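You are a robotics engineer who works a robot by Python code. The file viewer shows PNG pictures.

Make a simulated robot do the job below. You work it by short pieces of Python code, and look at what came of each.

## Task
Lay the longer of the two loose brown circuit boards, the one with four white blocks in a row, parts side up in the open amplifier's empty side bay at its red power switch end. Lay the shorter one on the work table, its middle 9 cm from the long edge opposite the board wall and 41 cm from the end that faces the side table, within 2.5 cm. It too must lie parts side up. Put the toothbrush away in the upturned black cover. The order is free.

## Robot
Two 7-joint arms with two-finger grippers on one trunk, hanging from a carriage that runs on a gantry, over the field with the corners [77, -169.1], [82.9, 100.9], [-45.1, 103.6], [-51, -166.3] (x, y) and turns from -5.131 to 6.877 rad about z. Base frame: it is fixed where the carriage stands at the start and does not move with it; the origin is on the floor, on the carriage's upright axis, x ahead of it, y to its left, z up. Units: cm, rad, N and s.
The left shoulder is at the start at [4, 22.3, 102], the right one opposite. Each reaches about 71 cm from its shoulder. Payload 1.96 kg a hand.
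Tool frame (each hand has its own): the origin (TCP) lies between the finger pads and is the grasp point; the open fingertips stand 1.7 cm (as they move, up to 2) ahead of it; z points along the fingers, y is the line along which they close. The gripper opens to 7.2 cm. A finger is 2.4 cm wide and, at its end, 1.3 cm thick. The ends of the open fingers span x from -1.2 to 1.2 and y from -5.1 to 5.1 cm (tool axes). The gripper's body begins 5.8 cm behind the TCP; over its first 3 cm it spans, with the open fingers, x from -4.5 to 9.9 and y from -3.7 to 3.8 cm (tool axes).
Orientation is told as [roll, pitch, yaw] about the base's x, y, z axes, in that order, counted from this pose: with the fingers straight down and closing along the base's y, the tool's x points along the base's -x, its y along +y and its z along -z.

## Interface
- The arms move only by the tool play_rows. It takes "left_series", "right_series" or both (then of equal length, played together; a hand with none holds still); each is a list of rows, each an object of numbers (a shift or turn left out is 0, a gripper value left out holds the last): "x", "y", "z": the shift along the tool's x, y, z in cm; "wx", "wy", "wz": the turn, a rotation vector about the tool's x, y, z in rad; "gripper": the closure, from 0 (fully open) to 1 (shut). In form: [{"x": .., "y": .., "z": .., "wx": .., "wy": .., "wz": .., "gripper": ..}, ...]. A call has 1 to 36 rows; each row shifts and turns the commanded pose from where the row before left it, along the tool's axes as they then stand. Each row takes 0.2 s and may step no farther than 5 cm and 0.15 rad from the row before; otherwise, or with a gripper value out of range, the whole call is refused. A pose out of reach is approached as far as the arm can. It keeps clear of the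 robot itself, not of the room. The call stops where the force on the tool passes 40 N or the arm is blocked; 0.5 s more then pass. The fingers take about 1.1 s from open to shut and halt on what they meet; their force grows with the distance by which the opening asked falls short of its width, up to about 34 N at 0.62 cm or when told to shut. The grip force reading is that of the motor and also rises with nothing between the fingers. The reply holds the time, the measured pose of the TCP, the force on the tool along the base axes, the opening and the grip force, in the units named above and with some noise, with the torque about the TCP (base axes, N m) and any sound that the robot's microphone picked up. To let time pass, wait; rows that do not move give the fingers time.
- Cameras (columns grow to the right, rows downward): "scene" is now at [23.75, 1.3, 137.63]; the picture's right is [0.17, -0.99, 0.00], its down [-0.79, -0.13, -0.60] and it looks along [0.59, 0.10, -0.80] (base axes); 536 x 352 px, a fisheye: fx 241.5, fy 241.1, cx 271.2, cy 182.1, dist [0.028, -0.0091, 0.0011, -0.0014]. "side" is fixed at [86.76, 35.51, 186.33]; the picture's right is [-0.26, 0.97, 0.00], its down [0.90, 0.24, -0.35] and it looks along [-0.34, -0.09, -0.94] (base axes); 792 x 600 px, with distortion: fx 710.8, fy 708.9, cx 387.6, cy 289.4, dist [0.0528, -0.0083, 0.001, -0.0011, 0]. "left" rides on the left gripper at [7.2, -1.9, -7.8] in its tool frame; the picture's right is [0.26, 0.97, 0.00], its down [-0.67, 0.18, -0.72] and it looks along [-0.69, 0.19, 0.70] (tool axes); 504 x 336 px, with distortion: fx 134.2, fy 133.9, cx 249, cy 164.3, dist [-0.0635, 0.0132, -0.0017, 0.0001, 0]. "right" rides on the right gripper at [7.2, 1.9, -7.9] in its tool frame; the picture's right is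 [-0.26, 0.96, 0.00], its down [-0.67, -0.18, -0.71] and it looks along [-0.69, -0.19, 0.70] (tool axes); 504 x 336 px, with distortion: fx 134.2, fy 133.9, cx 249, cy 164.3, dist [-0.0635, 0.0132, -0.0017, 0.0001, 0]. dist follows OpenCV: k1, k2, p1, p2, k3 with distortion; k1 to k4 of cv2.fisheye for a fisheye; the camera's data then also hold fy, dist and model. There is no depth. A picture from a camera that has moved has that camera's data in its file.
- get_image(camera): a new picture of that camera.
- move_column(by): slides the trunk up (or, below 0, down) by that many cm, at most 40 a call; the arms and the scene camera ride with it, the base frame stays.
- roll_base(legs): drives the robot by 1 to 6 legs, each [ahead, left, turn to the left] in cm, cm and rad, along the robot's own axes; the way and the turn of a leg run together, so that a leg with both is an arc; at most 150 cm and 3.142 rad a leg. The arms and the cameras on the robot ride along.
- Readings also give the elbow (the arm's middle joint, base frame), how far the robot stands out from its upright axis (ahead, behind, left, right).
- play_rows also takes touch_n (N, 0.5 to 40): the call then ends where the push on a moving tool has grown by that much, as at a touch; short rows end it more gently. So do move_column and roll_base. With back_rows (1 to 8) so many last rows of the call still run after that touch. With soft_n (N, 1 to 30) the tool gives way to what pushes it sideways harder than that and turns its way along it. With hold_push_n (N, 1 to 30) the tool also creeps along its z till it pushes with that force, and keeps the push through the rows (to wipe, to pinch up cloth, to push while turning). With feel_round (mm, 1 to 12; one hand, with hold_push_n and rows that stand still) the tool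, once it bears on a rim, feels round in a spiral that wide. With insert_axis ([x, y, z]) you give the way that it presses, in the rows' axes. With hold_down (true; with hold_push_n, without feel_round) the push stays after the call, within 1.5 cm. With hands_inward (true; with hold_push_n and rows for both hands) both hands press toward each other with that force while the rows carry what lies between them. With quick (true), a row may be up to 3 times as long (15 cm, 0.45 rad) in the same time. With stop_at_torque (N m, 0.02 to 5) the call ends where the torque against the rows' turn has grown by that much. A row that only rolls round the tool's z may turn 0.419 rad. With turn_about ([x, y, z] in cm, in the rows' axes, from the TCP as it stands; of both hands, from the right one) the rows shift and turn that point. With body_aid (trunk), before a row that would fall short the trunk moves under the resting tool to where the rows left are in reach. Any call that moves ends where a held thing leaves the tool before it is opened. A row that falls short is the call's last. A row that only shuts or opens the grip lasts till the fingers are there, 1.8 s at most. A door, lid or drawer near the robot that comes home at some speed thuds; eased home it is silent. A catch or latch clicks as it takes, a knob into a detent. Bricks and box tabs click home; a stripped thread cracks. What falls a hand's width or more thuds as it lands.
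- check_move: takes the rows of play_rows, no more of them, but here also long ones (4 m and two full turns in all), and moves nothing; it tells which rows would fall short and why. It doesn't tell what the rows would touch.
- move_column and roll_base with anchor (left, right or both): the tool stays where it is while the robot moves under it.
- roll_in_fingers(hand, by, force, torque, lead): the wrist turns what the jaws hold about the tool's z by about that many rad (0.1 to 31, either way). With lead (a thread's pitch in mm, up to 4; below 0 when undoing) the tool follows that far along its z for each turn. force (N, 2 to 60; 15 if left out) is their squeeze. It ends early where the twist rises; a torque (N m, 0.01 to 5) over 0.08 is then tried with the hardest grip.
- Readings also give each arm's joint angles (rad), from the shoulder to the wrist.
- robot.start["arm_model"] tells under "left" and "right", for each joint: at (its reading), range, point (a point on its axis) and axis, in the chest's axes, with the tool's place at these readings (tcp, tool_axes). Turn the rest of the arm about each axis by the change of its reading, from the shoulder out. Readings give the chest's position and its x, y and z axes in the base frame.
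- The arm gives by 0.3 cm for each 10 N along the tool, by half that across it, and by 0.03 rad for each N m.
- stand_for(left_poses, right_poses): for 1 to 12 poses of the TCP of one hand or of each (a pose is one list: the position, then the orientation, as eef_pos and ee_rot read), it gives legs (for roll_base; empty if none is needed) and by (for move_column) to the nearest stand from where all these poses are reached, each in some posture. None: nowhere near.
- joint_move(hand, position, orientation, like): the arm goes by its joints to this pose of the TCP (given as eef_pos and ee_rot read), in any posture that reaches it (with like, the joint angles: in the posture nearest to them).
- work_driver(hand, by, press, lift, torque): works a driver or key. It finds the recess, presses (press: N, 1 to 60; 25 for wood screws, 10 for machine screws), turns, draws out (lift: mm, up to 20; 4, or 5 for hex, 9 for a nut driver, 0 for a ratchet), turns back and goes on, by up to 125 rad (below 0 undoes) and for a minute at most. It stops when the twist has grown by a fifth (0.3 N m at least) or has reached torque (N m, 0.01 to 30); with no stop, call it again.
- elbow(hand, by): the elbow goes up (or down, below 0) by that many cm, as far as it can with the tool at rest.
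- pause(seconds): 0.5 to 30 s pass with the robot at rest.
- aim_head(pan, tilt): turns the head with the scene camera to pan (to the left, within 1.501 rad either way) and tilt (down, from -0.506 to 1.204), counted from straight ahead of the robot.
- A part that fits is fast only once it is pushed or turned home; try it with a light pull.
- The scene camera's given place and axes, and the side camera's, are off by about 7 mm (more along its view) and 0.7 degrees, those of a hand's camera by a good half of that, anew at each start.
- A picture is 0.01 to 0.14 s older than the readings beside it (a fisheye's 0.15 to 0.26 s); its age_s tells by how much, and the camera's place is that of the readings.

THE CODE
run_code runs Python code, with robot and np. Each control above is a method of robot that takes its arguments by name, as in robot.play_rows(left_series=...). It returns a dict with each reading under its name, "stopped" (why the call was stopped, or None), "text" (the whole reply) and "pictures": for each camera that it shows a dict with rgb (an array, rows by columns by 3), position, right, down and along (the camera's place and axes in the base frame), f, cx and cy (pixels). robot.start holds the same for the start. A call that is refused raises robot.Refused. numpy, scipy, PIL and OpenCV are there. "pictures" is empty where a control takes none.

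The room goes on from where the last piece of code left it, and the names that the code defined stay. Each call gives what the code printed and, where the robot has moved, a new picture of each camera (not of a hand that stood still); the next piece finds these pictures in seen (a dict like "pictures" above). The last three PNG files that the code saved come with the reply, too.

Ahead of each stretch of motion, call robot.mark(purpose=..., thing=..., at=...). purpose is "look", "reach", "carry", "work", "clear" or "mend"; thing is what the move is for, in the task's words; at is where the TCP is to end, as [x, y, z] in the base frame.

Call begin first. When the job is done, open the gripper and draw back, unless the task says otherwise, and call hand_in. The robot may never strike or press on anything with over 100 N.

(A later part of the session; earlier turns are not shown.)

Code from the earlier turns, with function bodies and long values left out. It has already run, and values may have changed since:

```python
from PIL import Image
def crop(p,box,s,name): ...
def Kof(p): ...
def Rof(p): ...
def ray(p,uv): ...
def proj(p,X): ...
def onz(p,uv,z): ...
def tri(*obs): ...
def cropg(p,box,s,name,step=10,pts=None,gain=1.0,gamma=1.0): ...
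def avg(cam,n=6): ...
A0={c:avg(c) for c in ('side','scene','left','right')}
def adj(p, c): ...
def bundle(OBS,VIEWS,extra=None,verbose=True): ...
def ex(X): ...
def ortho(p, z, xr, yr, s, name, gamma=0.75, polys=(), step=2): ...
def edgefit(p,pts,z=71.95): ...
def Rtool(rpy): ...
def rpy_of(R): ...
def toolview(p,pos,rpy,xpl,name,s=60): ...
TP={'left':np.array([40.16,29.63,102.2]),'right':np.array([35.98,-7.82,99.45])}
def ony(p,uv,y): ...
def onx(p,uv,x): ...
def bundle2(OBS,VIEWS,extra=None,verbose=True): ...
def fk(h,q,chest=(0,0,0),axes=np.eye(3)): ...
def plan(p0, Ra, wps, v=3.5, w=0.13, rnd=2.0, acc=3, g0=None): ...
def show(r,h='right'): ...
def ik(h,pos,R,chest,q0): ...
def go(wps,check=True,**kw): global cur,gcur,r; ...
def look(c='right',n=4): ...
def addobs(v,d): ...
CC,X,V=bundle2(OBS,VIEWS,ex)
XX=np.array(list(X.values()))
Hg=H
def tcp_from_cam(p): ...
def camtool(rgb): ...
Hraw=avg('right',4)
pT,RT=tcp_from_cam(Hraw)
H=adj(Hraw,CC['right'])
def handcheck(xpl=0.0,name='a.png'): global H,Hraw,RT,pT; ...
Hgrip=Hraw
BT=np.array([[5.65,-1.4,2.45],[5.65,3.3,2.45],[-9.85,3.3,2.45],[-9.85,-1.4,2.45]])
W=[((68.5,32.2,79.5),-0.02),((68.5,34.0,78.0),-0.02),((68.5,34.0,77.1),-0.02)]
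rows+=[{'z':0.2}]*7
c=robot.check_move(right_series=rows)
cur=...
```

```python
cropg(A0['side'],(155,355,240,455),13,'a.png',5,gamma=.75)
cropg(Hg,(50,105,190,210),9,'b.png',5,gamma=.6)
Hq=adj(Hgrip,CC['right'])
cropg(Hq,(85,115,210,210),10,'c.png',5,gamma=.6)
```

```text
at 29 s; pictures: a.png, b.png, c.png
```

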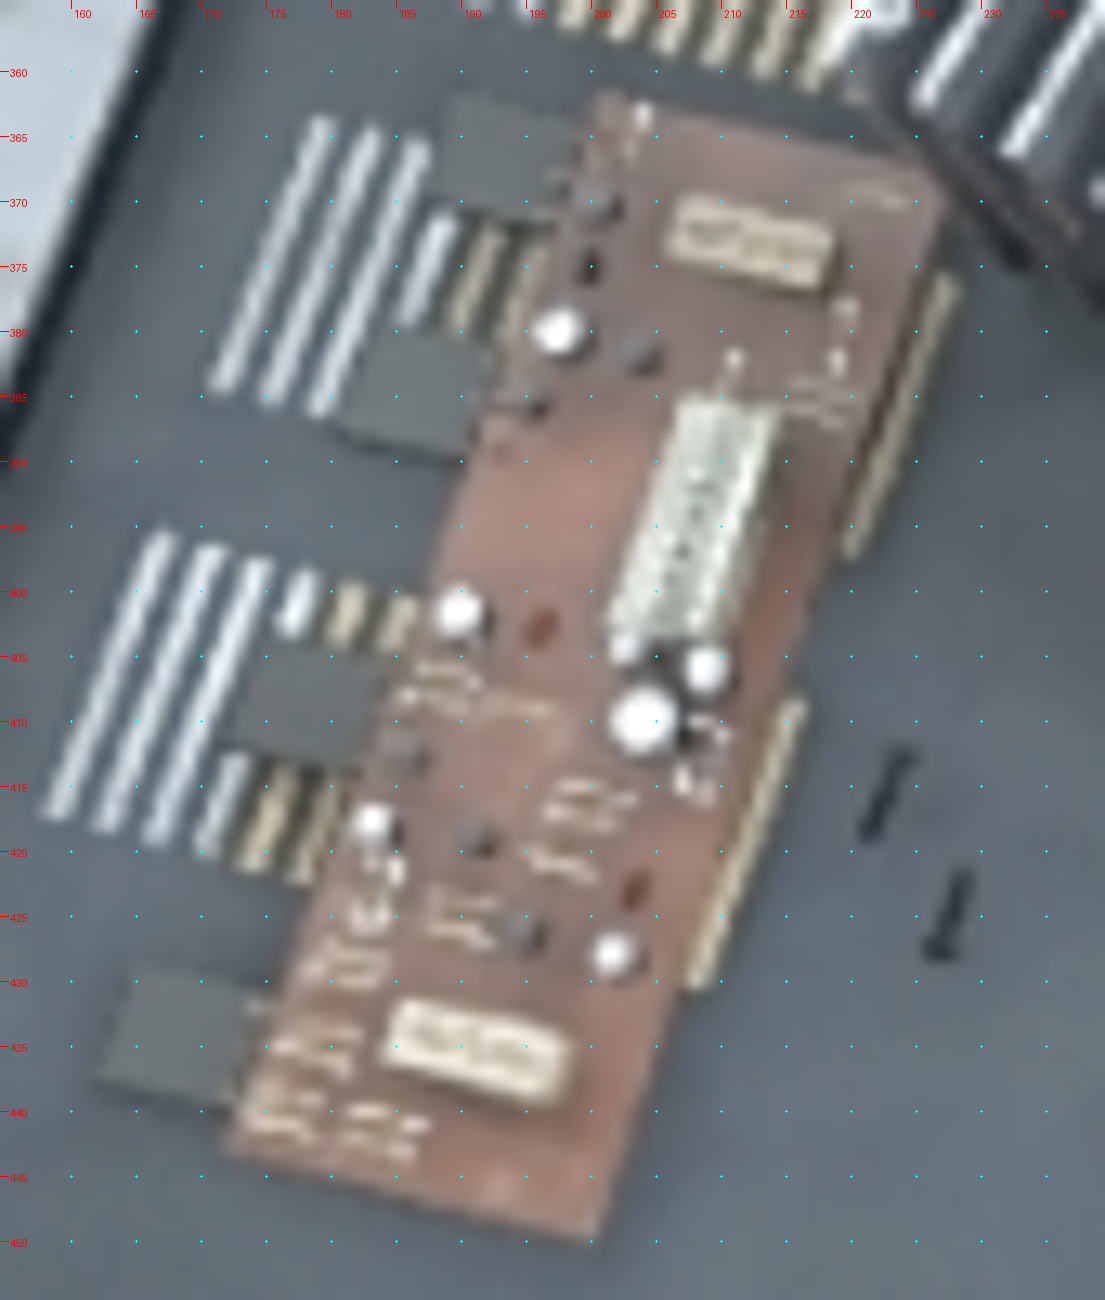

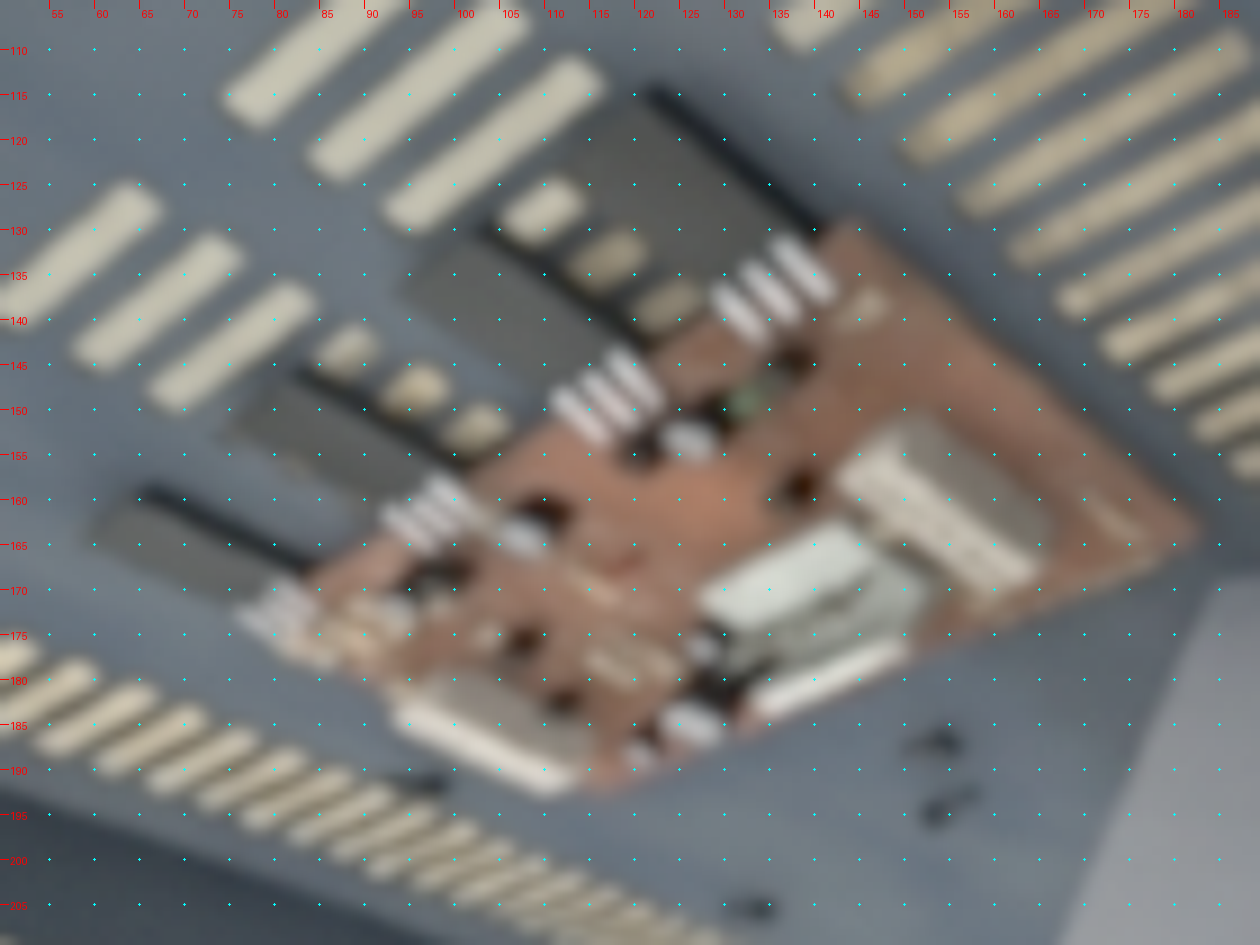

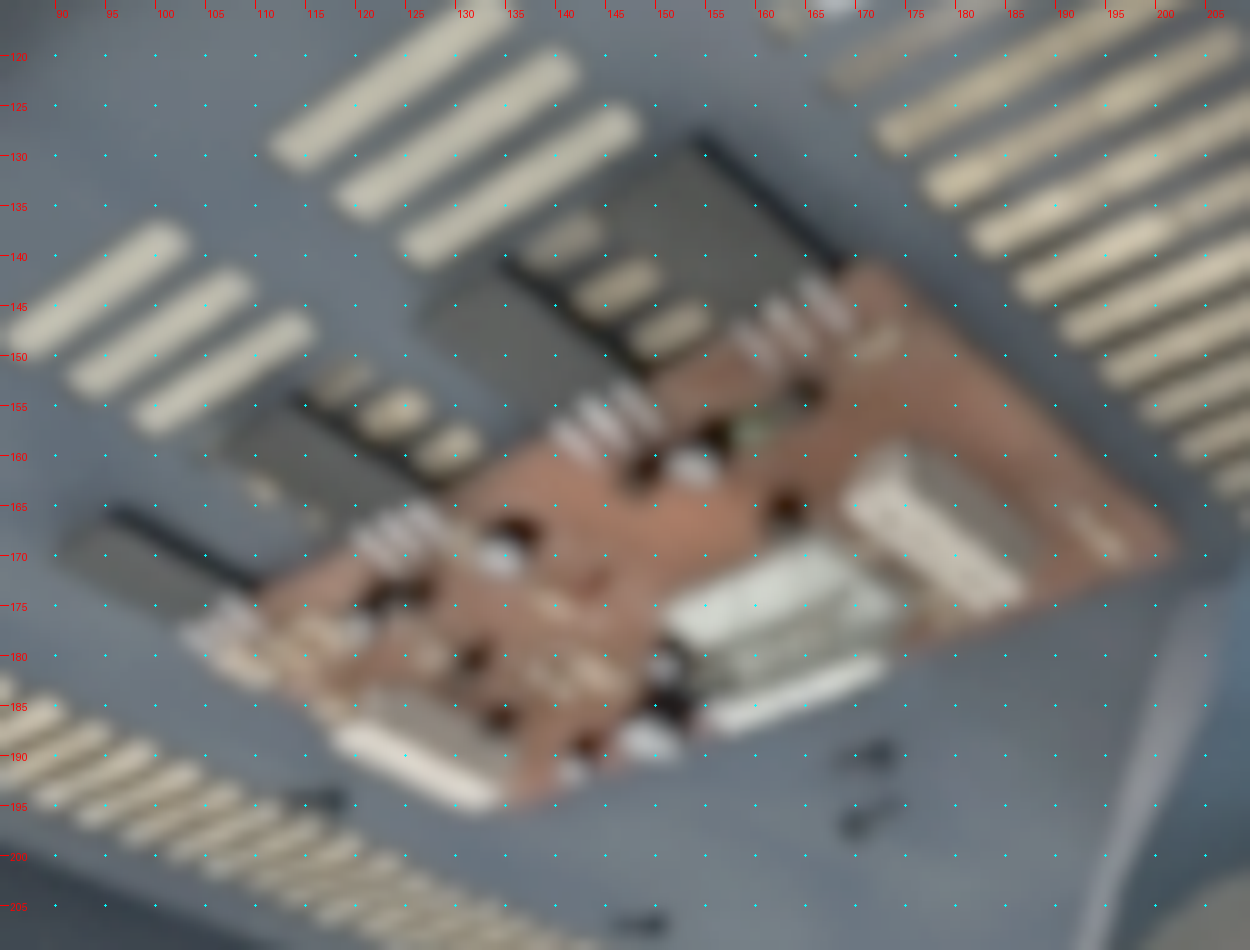

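```python
SP={}
for n,a,b,c in (('wall_near',(150,177),(184.5,127),(213.3,386.3)),('wall_far',(133,183),(170.3,134),(207.6,402.5)),('base_top_near_-y',(142,162),(179.3,117.2),(206.7,385)),('base_top_far_-y',(127,171),(167,125.2),(201.2,402)),
  ('blk_near',(153.5,163),(188.6,115.6),(212.2,372.8)),('blk_far',(103.3,187.5),(147,140.5),(191,435)),('bigcap',(126.5,185),(165.4,135.5),(204,410)),('cap1',(126,153.5),(172,108.7),(197.3,380)),('cap2',(108,164.3),(156.5,118.5),(189.6,401.5)),('cap3',(127.6,176.4),(167,129.2),(202.5,404.2)),('to92',(138,160),(177.8,114.2),(203.2,381.5)),('tr2_corner',(93.5,136),(152.5,96.5),(179.8,387)),('screw1',(153.7,187.3),(181.3,142),(222.7,415.5))):
    t=tri((Hg,a),(V['r2'],b),(V['side'],c)); SP[n]=t[0]; print(n,t)
print(onz(V['side'],(208.6,406),73.5))
```

```text
wall_near (array([68.3 ,  1.39, 73.78]), [0.04, 0.11, 0.13])
wall_far (array([71.13,  1.33, 73.9 ]), [0.06, 0.08, 0.06])
base_top_near_-y (array([68.3 , -0.04, 72.91]), [0.02, 0.04, 0.03])
base_top_far_-y (array([71.15,  0.1 , 73.02]), [0.02, 0.02, 0.01])
blk_near (array([66.32,  0.27, 73.6 ]), [0.03, 0.02, 0.02])
blk_far (array([76.52,  0.54, 73.53]), [0.05, 0.03, 0.04])
bigcap (array([72.33,  1.22, 73.82]), [0.01, 0.01, 0.01])
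cap1 (array([67.99, -1.64, 73.37]), [0.02, 0.04, 0.03])
cap2 (array([71.56, -1.58, 73.26]), [0.02, 0.03, 0.05])
cap3 (array([71.47,  0.55, 73.35]), [0.02, 0.03, 0.02])
to92 (array([67.93, -0.6 , 73.26]), [0.06, 0.06, 0.11])
tr2_corner (array([69.67, -4.14, 72.69]), [0.03, 0.02, 0.04])
screw1 (array([72.18,  4.01, 72.38]), [0.04, 0.07, 0.07])
[71.51  1.6  73.5 ]
at 29 s; pictures: none, as the robot has not moved
```

```python
print(onz(V['side'],(206.7,385),73.8),onz(V['side'],(201.2,402),73.8),onz(V['side'],(214,386.5),73.8),onz(V['side'],(208.4,403),73.8))
print([(onx(V['side'],uv,40.16+4.5)-TP['left']) for uv in ((421.5,196),(445.5,201.5),(422.8,183.5),(447.5,189))])
cur=(np.array([68.5,33.95,76.37]),Rtool([0,0,-0.02]))
YS=-np.pi+0.033
W=[((68.5,33.95,81.5),-0.05,0.40),((69.8,26,87.5),-0.85,0.45),((70,2,87),-2.95,0.70),((69.72,0.88,81.5),YS,0.70)]
rows,O,end=plan(cur[0],cur[1],W,v=3.2,w=0.14,rnd=1.5,g0=0.40,acc=2)
rows=[{'gripper':0.40}]+rows+[{'x':0.}]
c=robot.check_move(right_series=rows); print(len(rows),c['text']); print(O[:,[0,1,2,5,6]])
```

```text
[68.45  0.21 73.8 ] [71.25  0.34 73.8 ] [68.38  1.41 73.8 ] [71.11  1.49 73.8 ]
[array([ 4.5 , -1.5 ,  5.74]), array([4.5 , 1.55, 5.78]), array([ 4.5 , -1.47,  8.86]), array([4.5 , 1.55, 8.93])]
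28 every row is in reach
[[68.5  33.95 77.61 -0.01  0.4 ]
 [68.51 33.88 80.08 -0.03  0.4 ]
 [68.68 32.84 82.31 -0.14  0.41]
 [68.9  31.49 83.35 -0.28  0.42]
 [69.12 30.15 84.37 -0.41  0.42]
 [69.34 28.8  85.39 -0.55  0.43]
 [69.56 27.46 86.4  -0.68  0.44]
 [69.75 26.08 87.25 -0.82  0.45]
 [69.81 24.58 87.46 -0.95  0.46]
 [69.82 23.03 87.44 -1.09  0.48]
 [69.84 21.48 87.41 -1.23  0.5 ]
 [69.85 19.94 87.37 -1.36  0.51]
 [69.86 18.39 87.34 -1.5   0.53]
 [69.88 16.84 87.31 -1.63  0.55]
 [69.89 15.29 87.28 -1.77  0.56]
 [69.9  13.74 87.24 -1.9   0.58]
 [69.92 12.2  87.21 -2.04  0.59]
 [69.93 10.65 87.18 -2.17  0.61]
 [69.94  9.1  87.15 -2.31  0.63]
 [69.95  7.55 87.12 -2.44  0.64]
 [69.97  6.01 87.08 -2.58  0.66]
 [69.98  4.46 87.05 -2.71  0.67]
 [69.99  2.92 86.94 -2.85  0.69]
 [69.9   1.66 85.13 -2.98  0.7 ]
 [69.78  1.13 82.71 -3.05  0.7 ]
 [69.72  0.88 81.5  -3.09  0.7 ]]
at 29 s; pictures: scene, side
```

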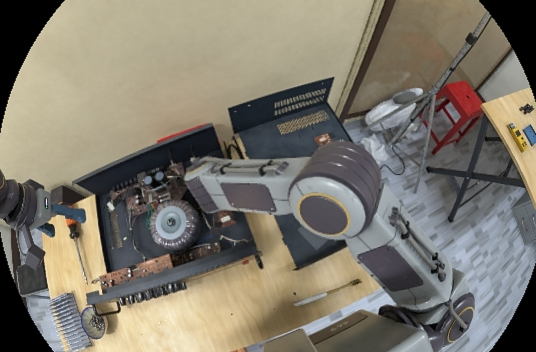

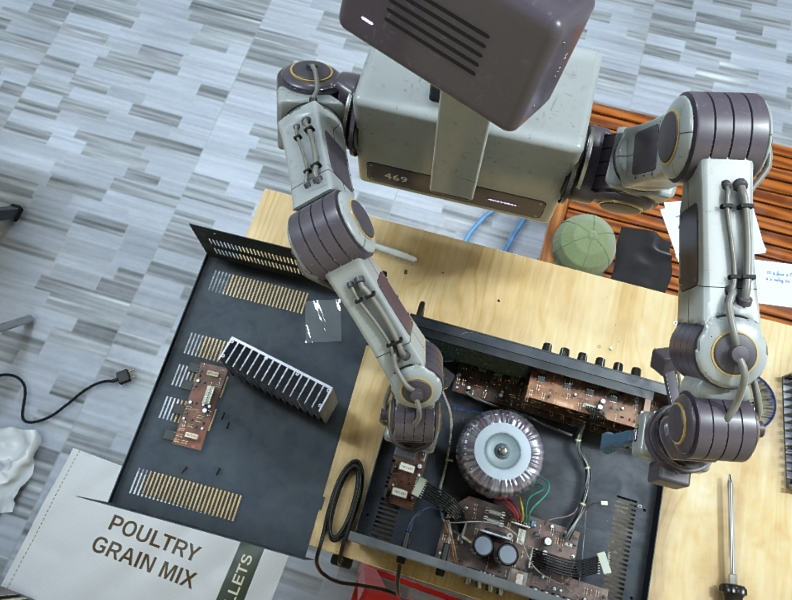

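```python
robot.mark(purpose='clear',thing='longer circuit board',at=[68.5,33.9,80.5])
rows,O,end=plan(cur[0],cur[1],[((68.5,33.9,80.5),-0.03)],v=2.5,acc=2)
r=robot.play_rows(right_series=[{'gripper':0.40}]+rows); gcur=.40; cur=end; show(r)
if r['stopped'] is None and r['right_finger_gap']>4:
    robot.mark(purpose='reach',thing='shorter circuit board',at=[69.75,0.88,74.7])
    go([((68.6,33,83),-0.12,0.40),((69.8,26,87.5),-0.85,0.45),((70,1.6,87),-2.97,0.70),((69.78,0.88,83),YS,0.70),((69.75,0.88,78.5),YS,0.70)],check=False,v=3.2,w=0.14,rnd=1.5,acc=2,tail=2)
    handcheck(); SPP=np.array(list(SP.values()))
    cropg(H,(160,0,340,215),5.5,'a.png',10,gamma=0.6,pts=proj(H,np.r_[XX,SPP]))
    fo=[np.array([[-1.2,s*1.05,0],[1.2,s*1.05,0],[1.2,s*2.5,0],[-1.2,s*2.5,0]])@RT.T+pT for s in(1,-1)]
    ortho(H,73.8,(62,80),(-6,7),60,'b.png',gamma=.7,step=1,polys=fo)
```

```text
stopped None t 31.4
{'eef_pos': [68.64, 33.82, 80.39], 'ee_rot': [-0.001, -0.001, -0.03], 'ft_force': [-0.1, -0.3, -1.0], 'moment': [0.0, -0.01, 0.03], 'finger_gap': 4.26, 'grip_force': 0.0, 'joint angles': [2.128, -0.33, 0.674, 1.285, 0.59, -0.77, 0.232], 'elbow': [52.27, 18.84, 112.75], "joints allow a turn about the tool's z of": [3.316, -3.491]}
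{'trunk travel left (down, up)': [-34.3, 49.7], 'robot x, y, heading': [27.16, 30.86, 0.004], 'stands out': [46.2, 9.4, 34.8, 28.7], 'chest position': [27.0, 31.18, 102.01], 'head pan, tilt': [-0.4, 1.201]}
stopped None t 37.2
{'eef_pos': [69.68, 0.68, 78.52], 'ee_rot': [0.003, 0.001, -3.109], 'ft_force': [0.6, 0.1, -0.1], 'mean force': [0.11, -0.24, -0.09], 'moment': [0.01, 0.02, 0.02], 'finger_gap': 2.26, 'grip_force': 0.0, 'joint angles': [2.046, 0.691, 0.764, 1.539, 1.093, -0.372, 2.334], 'elbow': [51.0, -6.16, 109.84], "joints allow a turn about the tool's z of": [0.698, -6.283]}
{'trunk travel left (down, up)': [-34.3, 49.7], 'robot x, y, heading': [27.16, 30.86, 0.004], 'stands out': [52.8, 9.4, 34.8, 44.9], 'chest position': [27.0, 31.18, 102.01], 'head pan, tilt': [-0.4, 1.201]}
[69.61  0.62 78.5 ] [ 0.01  0.   -3.11]
at 37 s; pictures: scene, right, side, a.png, b.png
```

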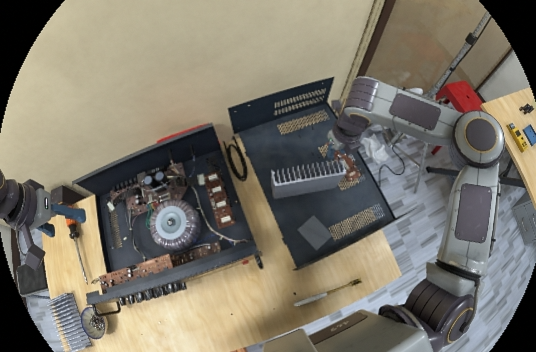

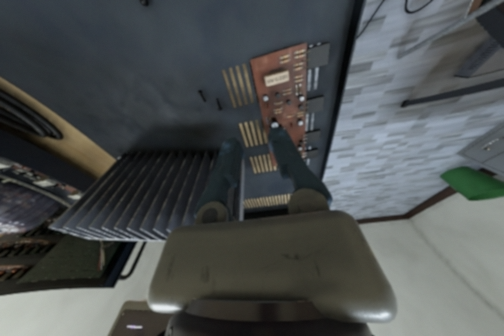

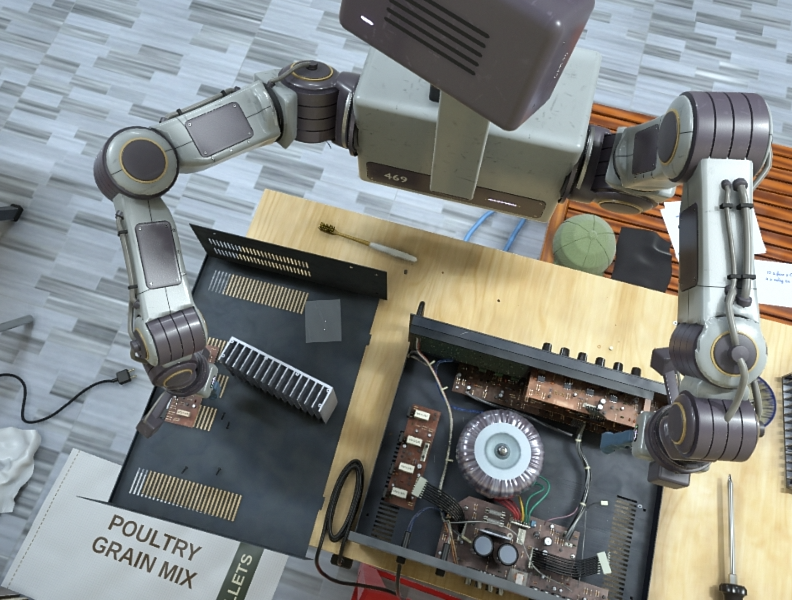

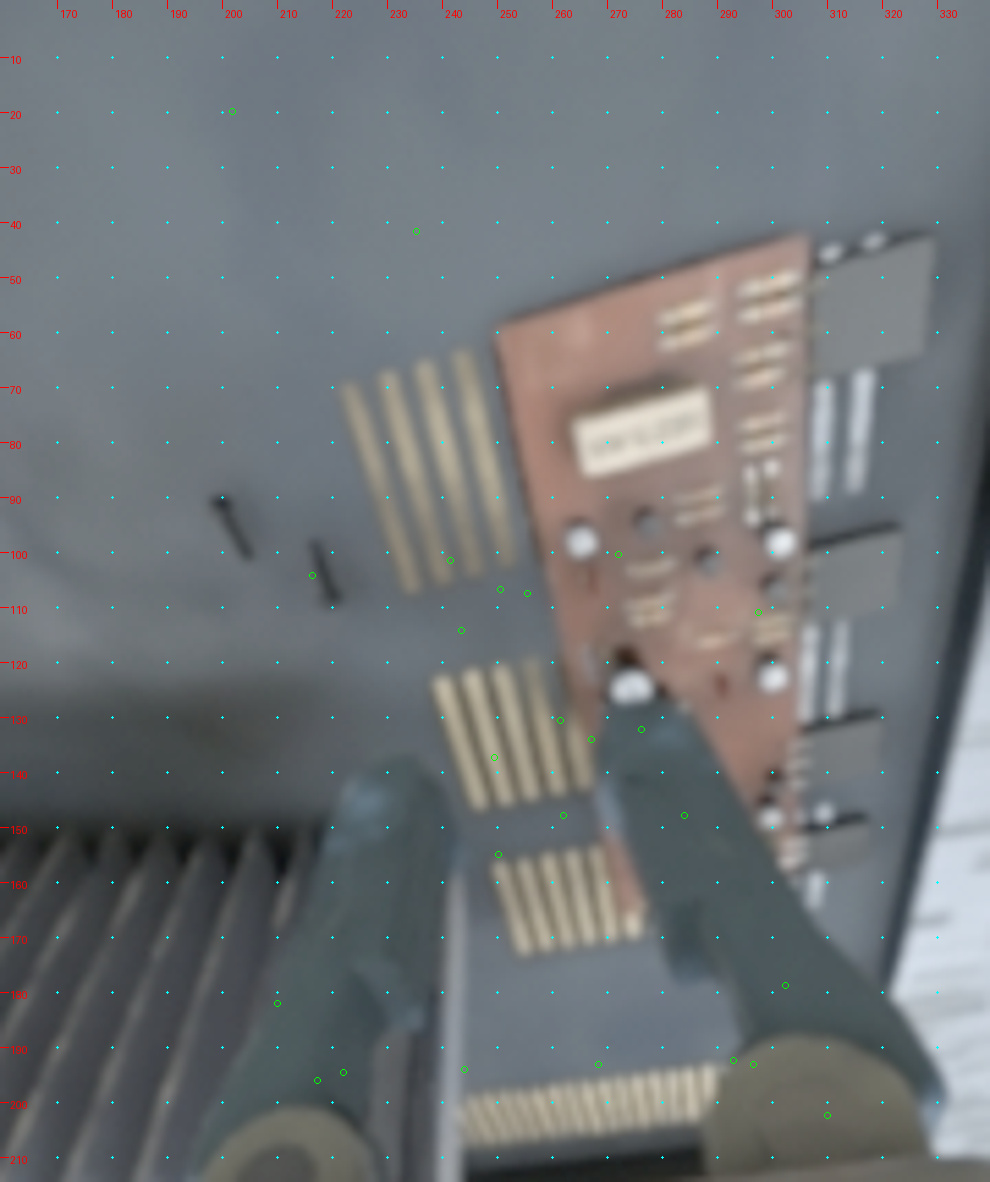

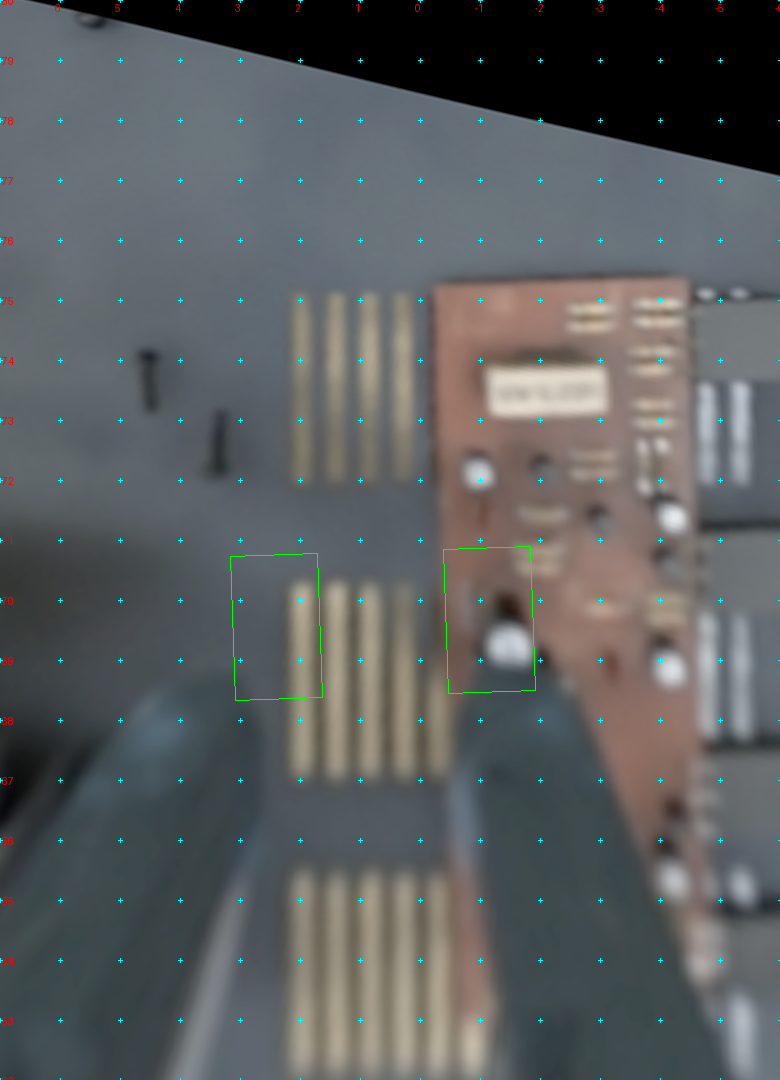

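```python
print(r['text'])
Sd=adj(avg('side',6),CC['side']); Sc=adj(avg('scene',6),CC['scene']); handcheck(); H3=H
cropg(Sd,(130,320,260,460),9,'a.png',10,gamma=.7,pts=proj(Sd,SPP+[-3.1,-2.7,0]))
dif=np.abs(Sd['rgb'].astype(float)-A0['side']['rgb']).max(2); Image.fromarray(np.clip(dif*4,0,255).astype(np.uint8)).resize((1188,900)).save('b.png')
cropg(Sc,(310,110,390,200),12,'c.png',10,gamma=.7,pts=proj(Sc,SPP+[-3.1,-2.7,0]))
for n,uv in (('bigcap',(274.5,124.5)),('blk_far',(276.5,78.3)),('cap1',(299.8,148.2)),('cap2',(300.2,122.8)),('screw1',(218.7,103.7))):
    print(n,onz(H,uv,SP[n][2])-SP[n])
print('s3',onz(H,(249.3,58.3),72.75),'s4',onz(H,(307,41.5),72.75),'edge',onz(H,(273,168),72.7))
```

```text
t: 37.2
left_eef_pos: [67.05, 60.98, 102.08]
left_ee_rot: [0.0, -0.001, 0.003]
left_ft_force: [0.3, 0.1, 0.0]
left_mean force: [0.16, 0.02, -0.15]
left_moment: [0.03, 0.0, -0.02]
left_finger_gap: 7.2
left_grip_force: 0.0
left_joint angles: [2.852, 0.056, -0.197, 1.621, -0.01, -1.225, -0.195]
left_elbow: [40.61, 55.27, 126.13]
right_eef_pos: [69.68, 0.68, 78.52]
right_ee_rot: [0.003, 0.001, -3.109]
right_ft_force: [0.6, 0.1, -0.1]
right_mean force: [0.11, -0.24, -0.09]
right_moment: [0.01, 0.02, 0.02]
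right_finger_gap: 2.26
right_grip_force: 0.0
right_joint angles: [2.046, 0.691, 0.764, 1.539, 1.093, -0.372, 2.334]
right_elbow: [51.0, -6.16, 109.84]
right joints allow a turn about the tool's z of: [0.698, -6.283]
trunk travel left (down, up): [-34.3, 49.7]
robot x, y, heading: [27.16, 30.86, 0.004]
stands out: [52.8, 9.4, 34.8, 44.9]
chest position: [27.0, 31.18, 102.01]
chest axes: [[1.0, 0.0043, 0.0], [-0.0043, 1.0, 0.0], [0.0, 0.0, 1.0]]
head pan, tilt: [-0.4, 1.201]
[69.61  0.62 78.5 ] [ 0.01  0.   -3.11]
bigcap [-3.07 -2.73  0.  ]
blk_far [-3.1  -2.69  0.  ]
cap1 [-3.01 -2.7   0.  ]
cap2 [-3.04 -2.73  0.  ]
screw1 [-0.02 -0.25  0.  ]
s3 [75.21 -0.21 72.75] s4 [75.29 -4.83 72.75] edge [61.34 -0.67 72.7 ]
at 37 s; pictures: a.png, b.png, c.png
```

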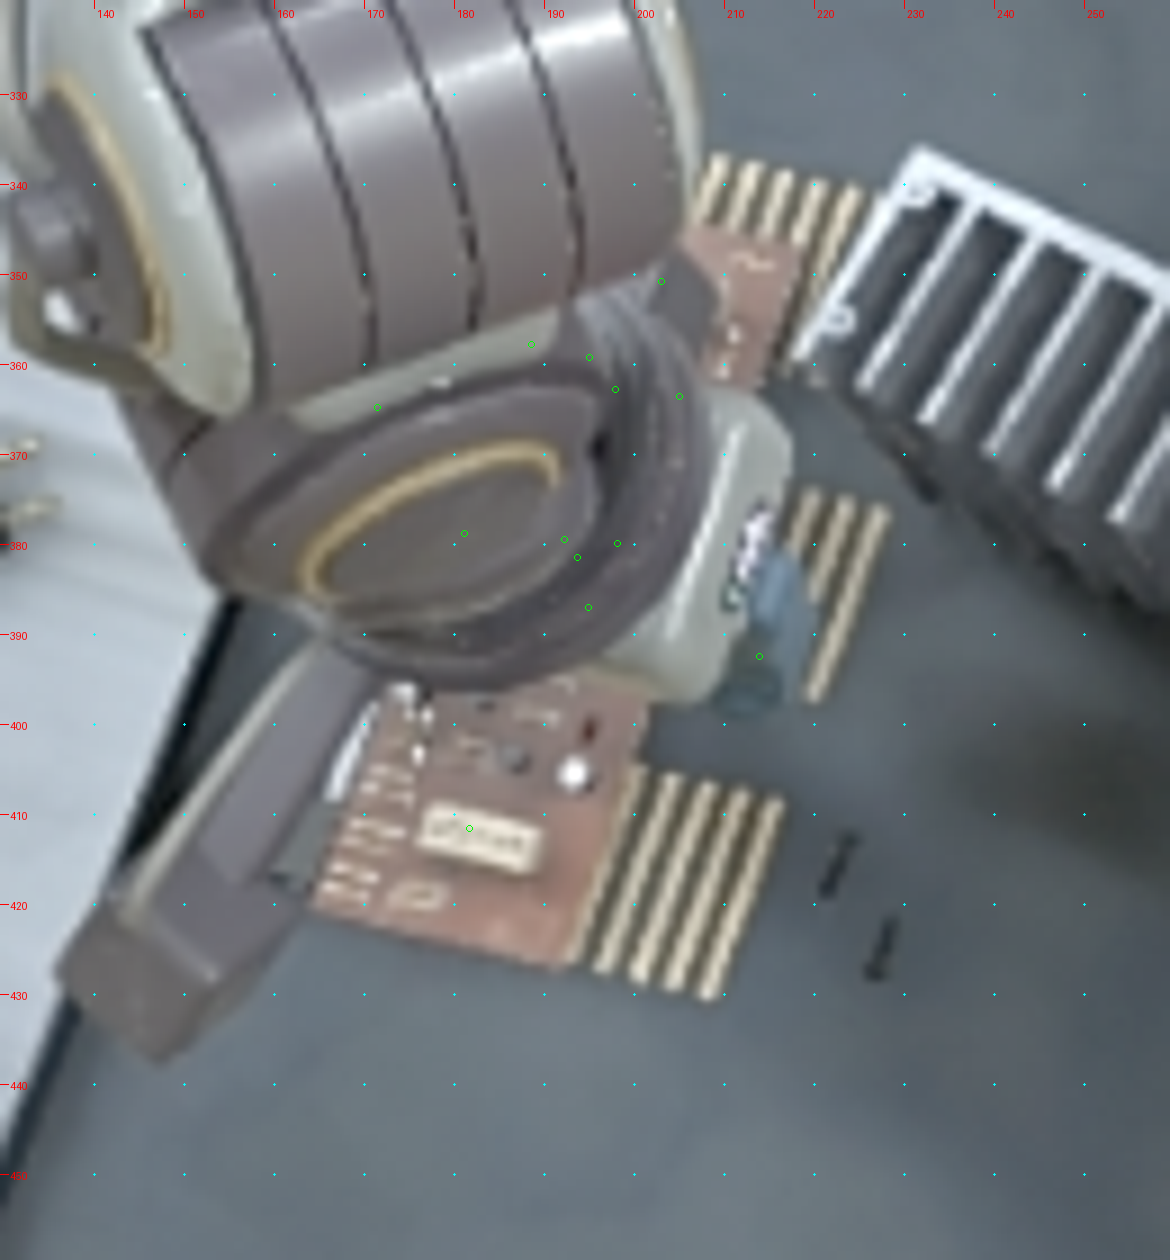

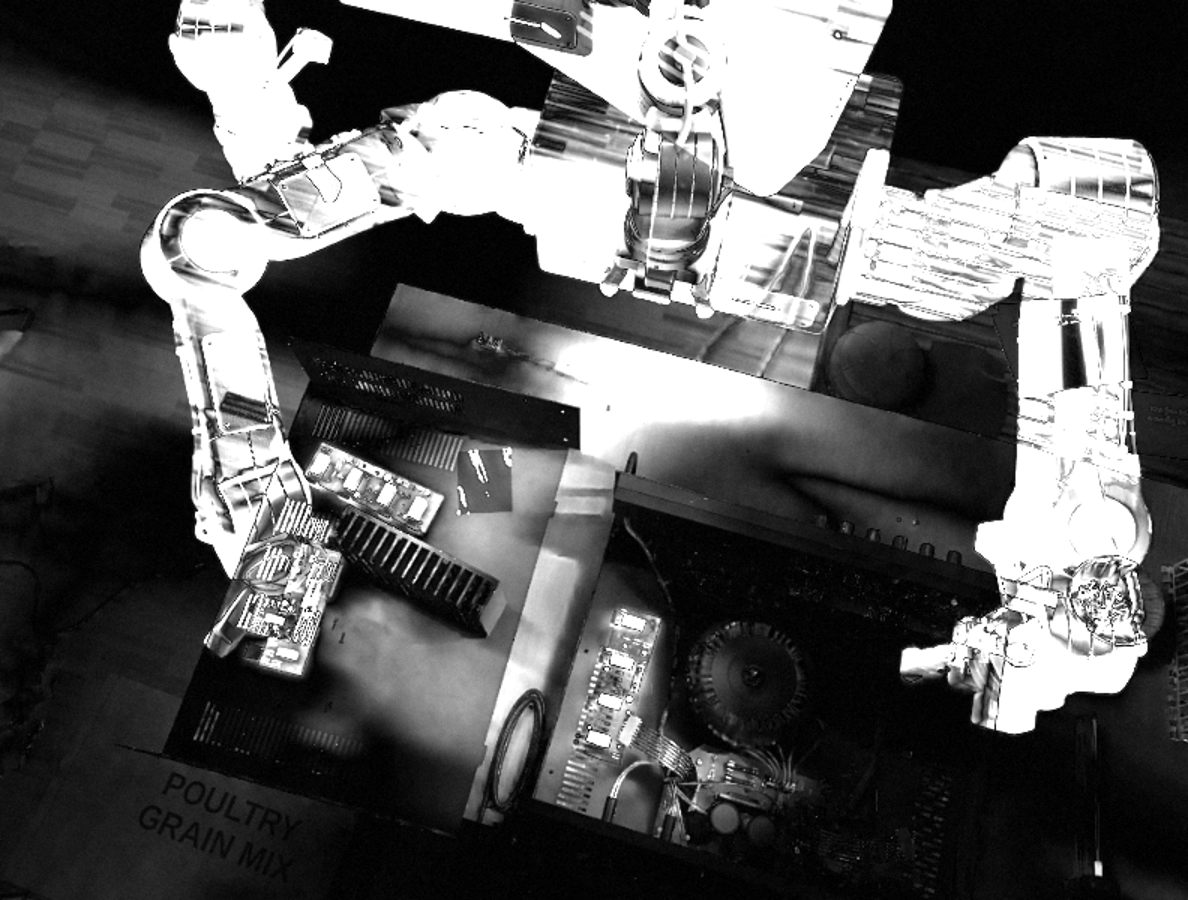

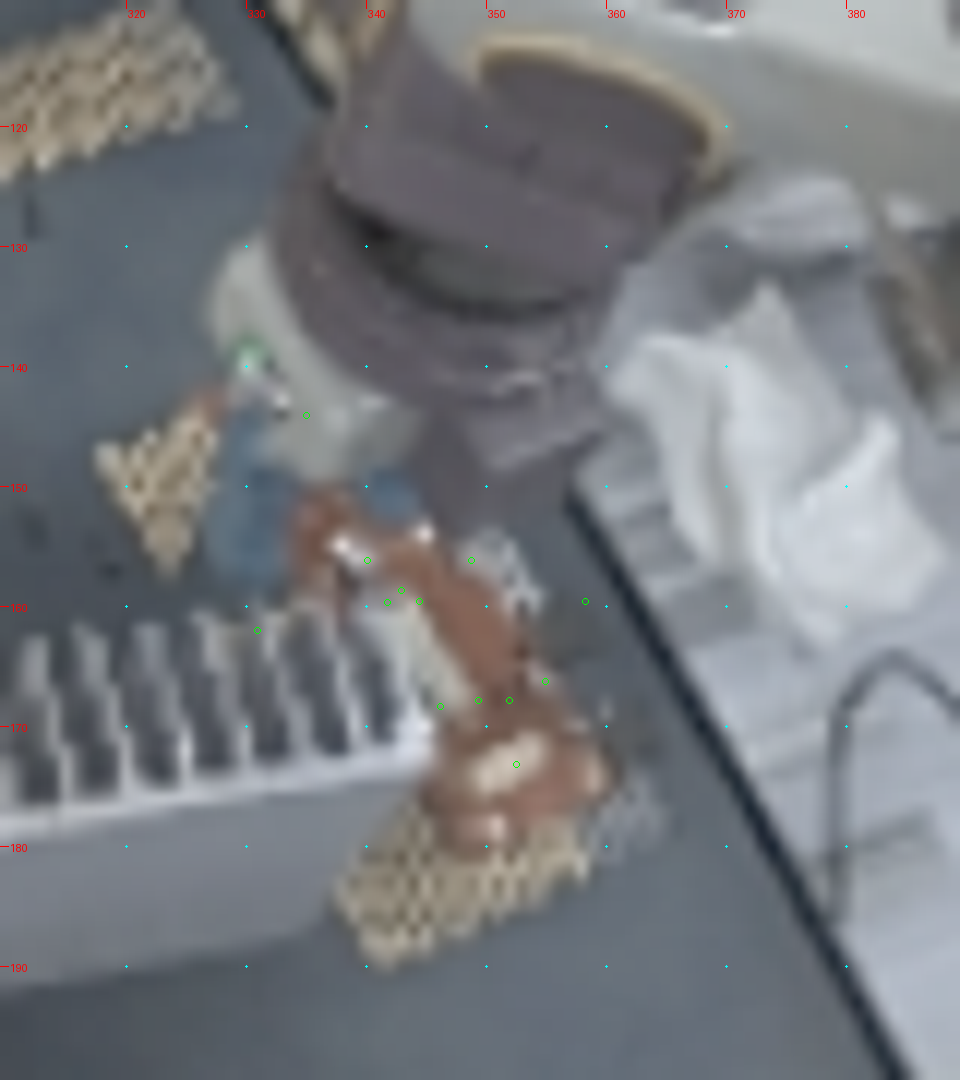

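```python
robot.mark(purpose='reach',thing='shorter circuit board',at=[66.8,-1.6,74.7])
go([((66.9,-1.55,77.3),YS),((66.83,-1.6,76.0),YS)],check=False,v=1.5,acc=2,rnd=.6,tail=2)
handcheck(); 
fo=[np.array([[-1.2,s*1.1,0],[1.2,s*1.1,0],[1.2,s*2.5,0],[-1.2,s*2.5,0]])@RT.T+pT for s in(1,-1)]
ortho(H,73.8,(60,77),(-8,4),65,'b.png',gamma=.7,step=1,polys=fo)
```

```text
stopped None t 38.7
{'eef_pos': [66.77, -1.68, 75.78], 'ee_rot': [0.003, 0.001, -3.108], 'ft_force': [1.2, -0.1, -0.2], 'mean force': [0.51, 0.25, -0.47], 'moment': [-0.02, -0.04, 0.03], 'finger_gap': 2.26, 'grip_force': 0.1, 'joint angles': [2.042, 0.822, 0.717, 1.66, 1.051, -0.267, 2.314], 'elbow': [49.21, -8.8, 108.88], "joints allow a turn about the tool's z of": [0.698, -6.283]}
{'trunk travel left (down, up)': [-34.3, 49.7], 'robot x, y, heading': [27.16, 30.87, 0.004], 'stands out': [49.8, 9.4, 34.8, 47.6], 'chest position': [27.0, 31.18, 102.01], 'head pan, tilt': [-0.4, 1.201]}
[66.63 -1.77 75.79] [ 0.    0.   -3.11]
at 39 s; pictures: scene, right, side, a.png, b.png
```

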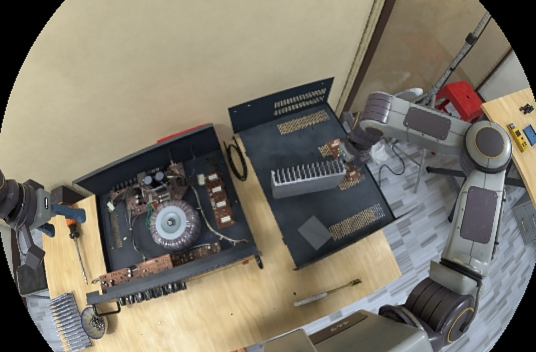

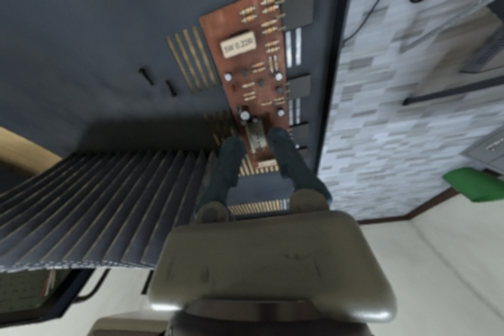

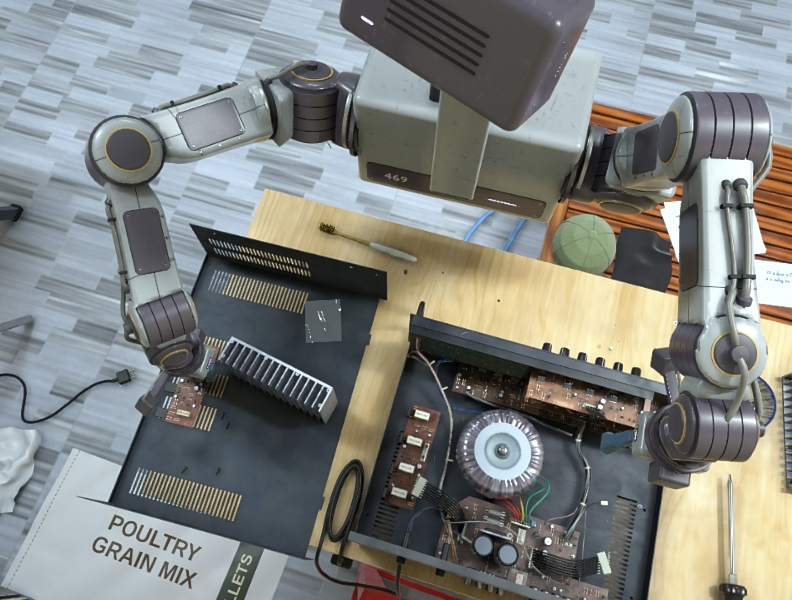

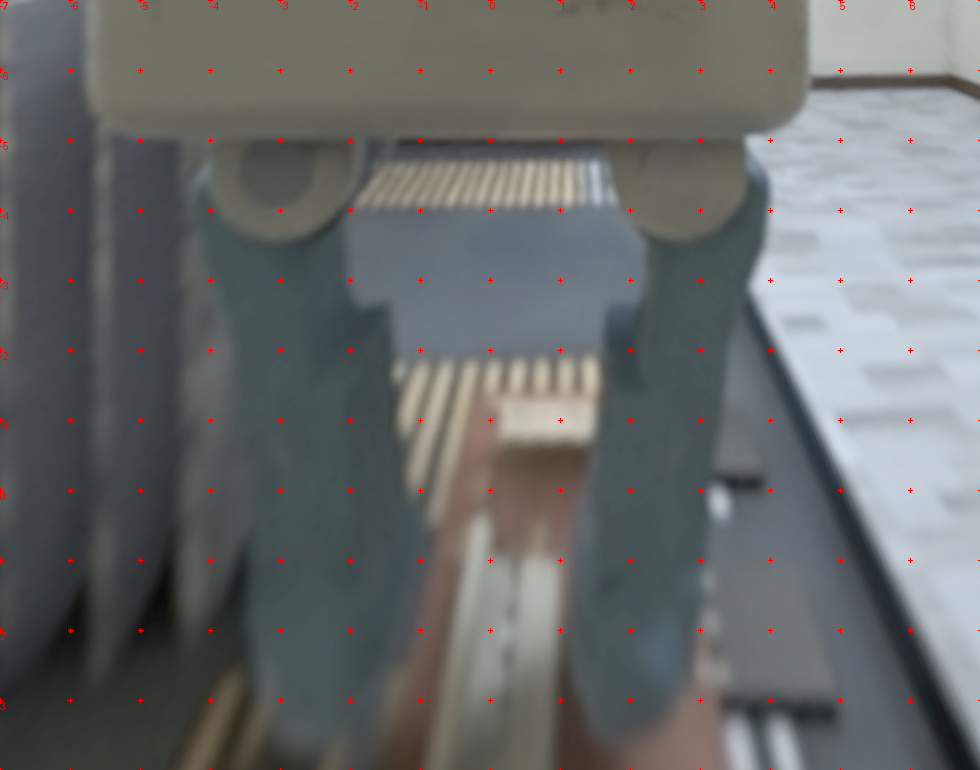

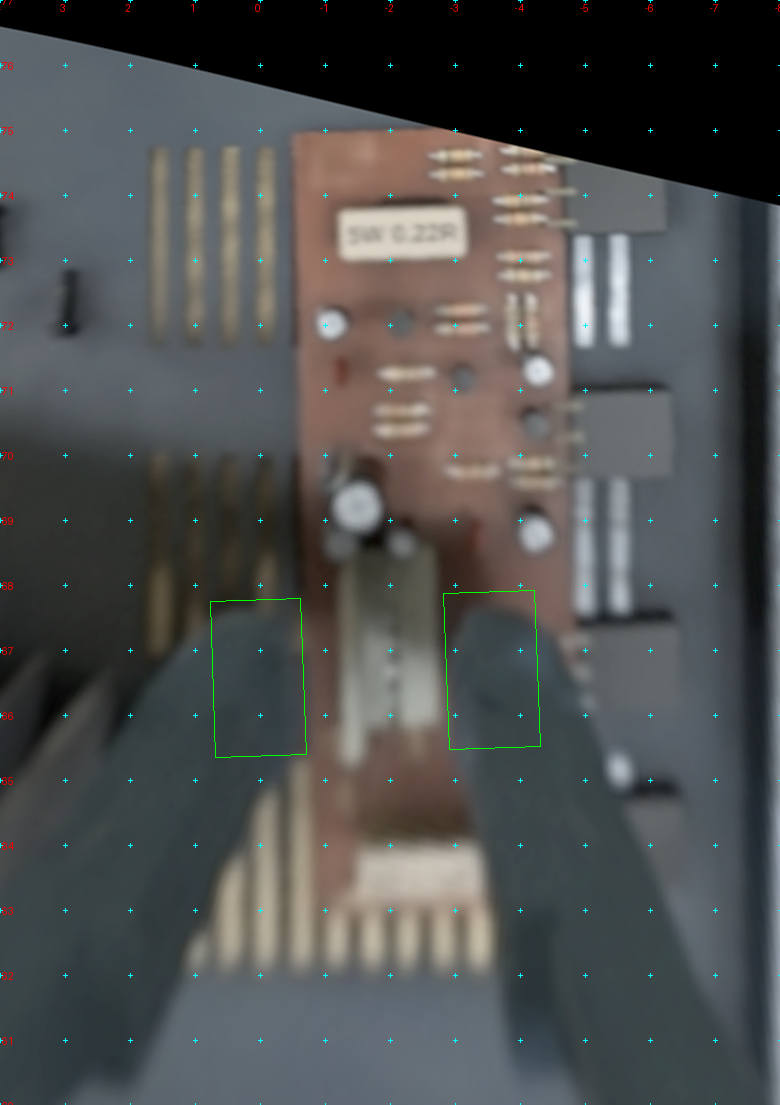

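```python
r=robot.play_rows(right_series=[{'z':0.4,'y':-0.05},{'z':0.35,'y':-0.05},{'z':0.2},{'x':0.}],touch_n=4); show(r)
cur=(cur[0]+cur[1]@np.array([0,-.1,.95]),cur[1])
if r['stopped'] is None:
    r=robot.play_rows(right_series=[{'gripper':1.0},{'x':0.},{'x':0.}]); gcur=1.0; show(r)
handcheck(); Hgrip2=Hraw
ortho(H,73.8,(60,77),(-8,4),65,'b.png',gamma=.7,step=1)
```

```text
stopped None t 39.8
{'eef_pos': [66.93, -1.53, 74.96], 'ee_rot': [0.001, 0.001, -3.108], 'ft_force': [-0.3, 0.1, -0.3], 'moment': [0.0, 0.01, 0.0], 'finger_gap': 2.26, 'grip_force': 0.1, 'joint angles': [2.016, 0.813, 0.717, 1.653, 1.03, -0.257, 2.32], 'elbow': [49.2, -8.96, 108.39], "joints allow a turn about the tool's z of": [0.698, -6.283]}
{'trunk travel left (down, up)': [-34.3, 49.7], 'robot x, y, heading': [27.16, 30.86, 0.004], 'stands out': [49.8, 9.4, 34.8, 47.4], 'chest position': [27.0, 31.18, 102.01], 'head pan, tilt': [-0.4, 1.201]}
stopped None t 41.1
{'eef_pos': [66.87, -1.57, 75.3], 'ee_rot': [0.001, 0.003, -3.108], 'ft_force': [-0.9, 0.3, 12.9], 'mean force': [-0.99, -0.12, 8.62], 'moment': [0.0, 0.01, 0.0], 'finger_gap': 0.03, 'grip_force': 29.5, 'joint angles': [2.026, 0.815, 0.719, 1.655, 1.038, -0.262, 2.32], 'elbow': [49.21, -8.68, 108.6], "joints allow a turn about the tool's z of": [0.698, -6.283]}
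{'trunk travel left (down, up)': [-34.3, 49.7], 'robot x, y, heading': [27.16, 30.86, 0.004], 'stands out': [49.9, 9.4, 34.8, 47.5], 'chest position': [26.91, 31.06, 102.04], 'head pan, tilt': [-0.4, 1.201]}
[66.77 -1.54 75.46] [ 0.    0.   -3.11]
at 41 s; pictures: scene, right, side, a.png, b.png
```

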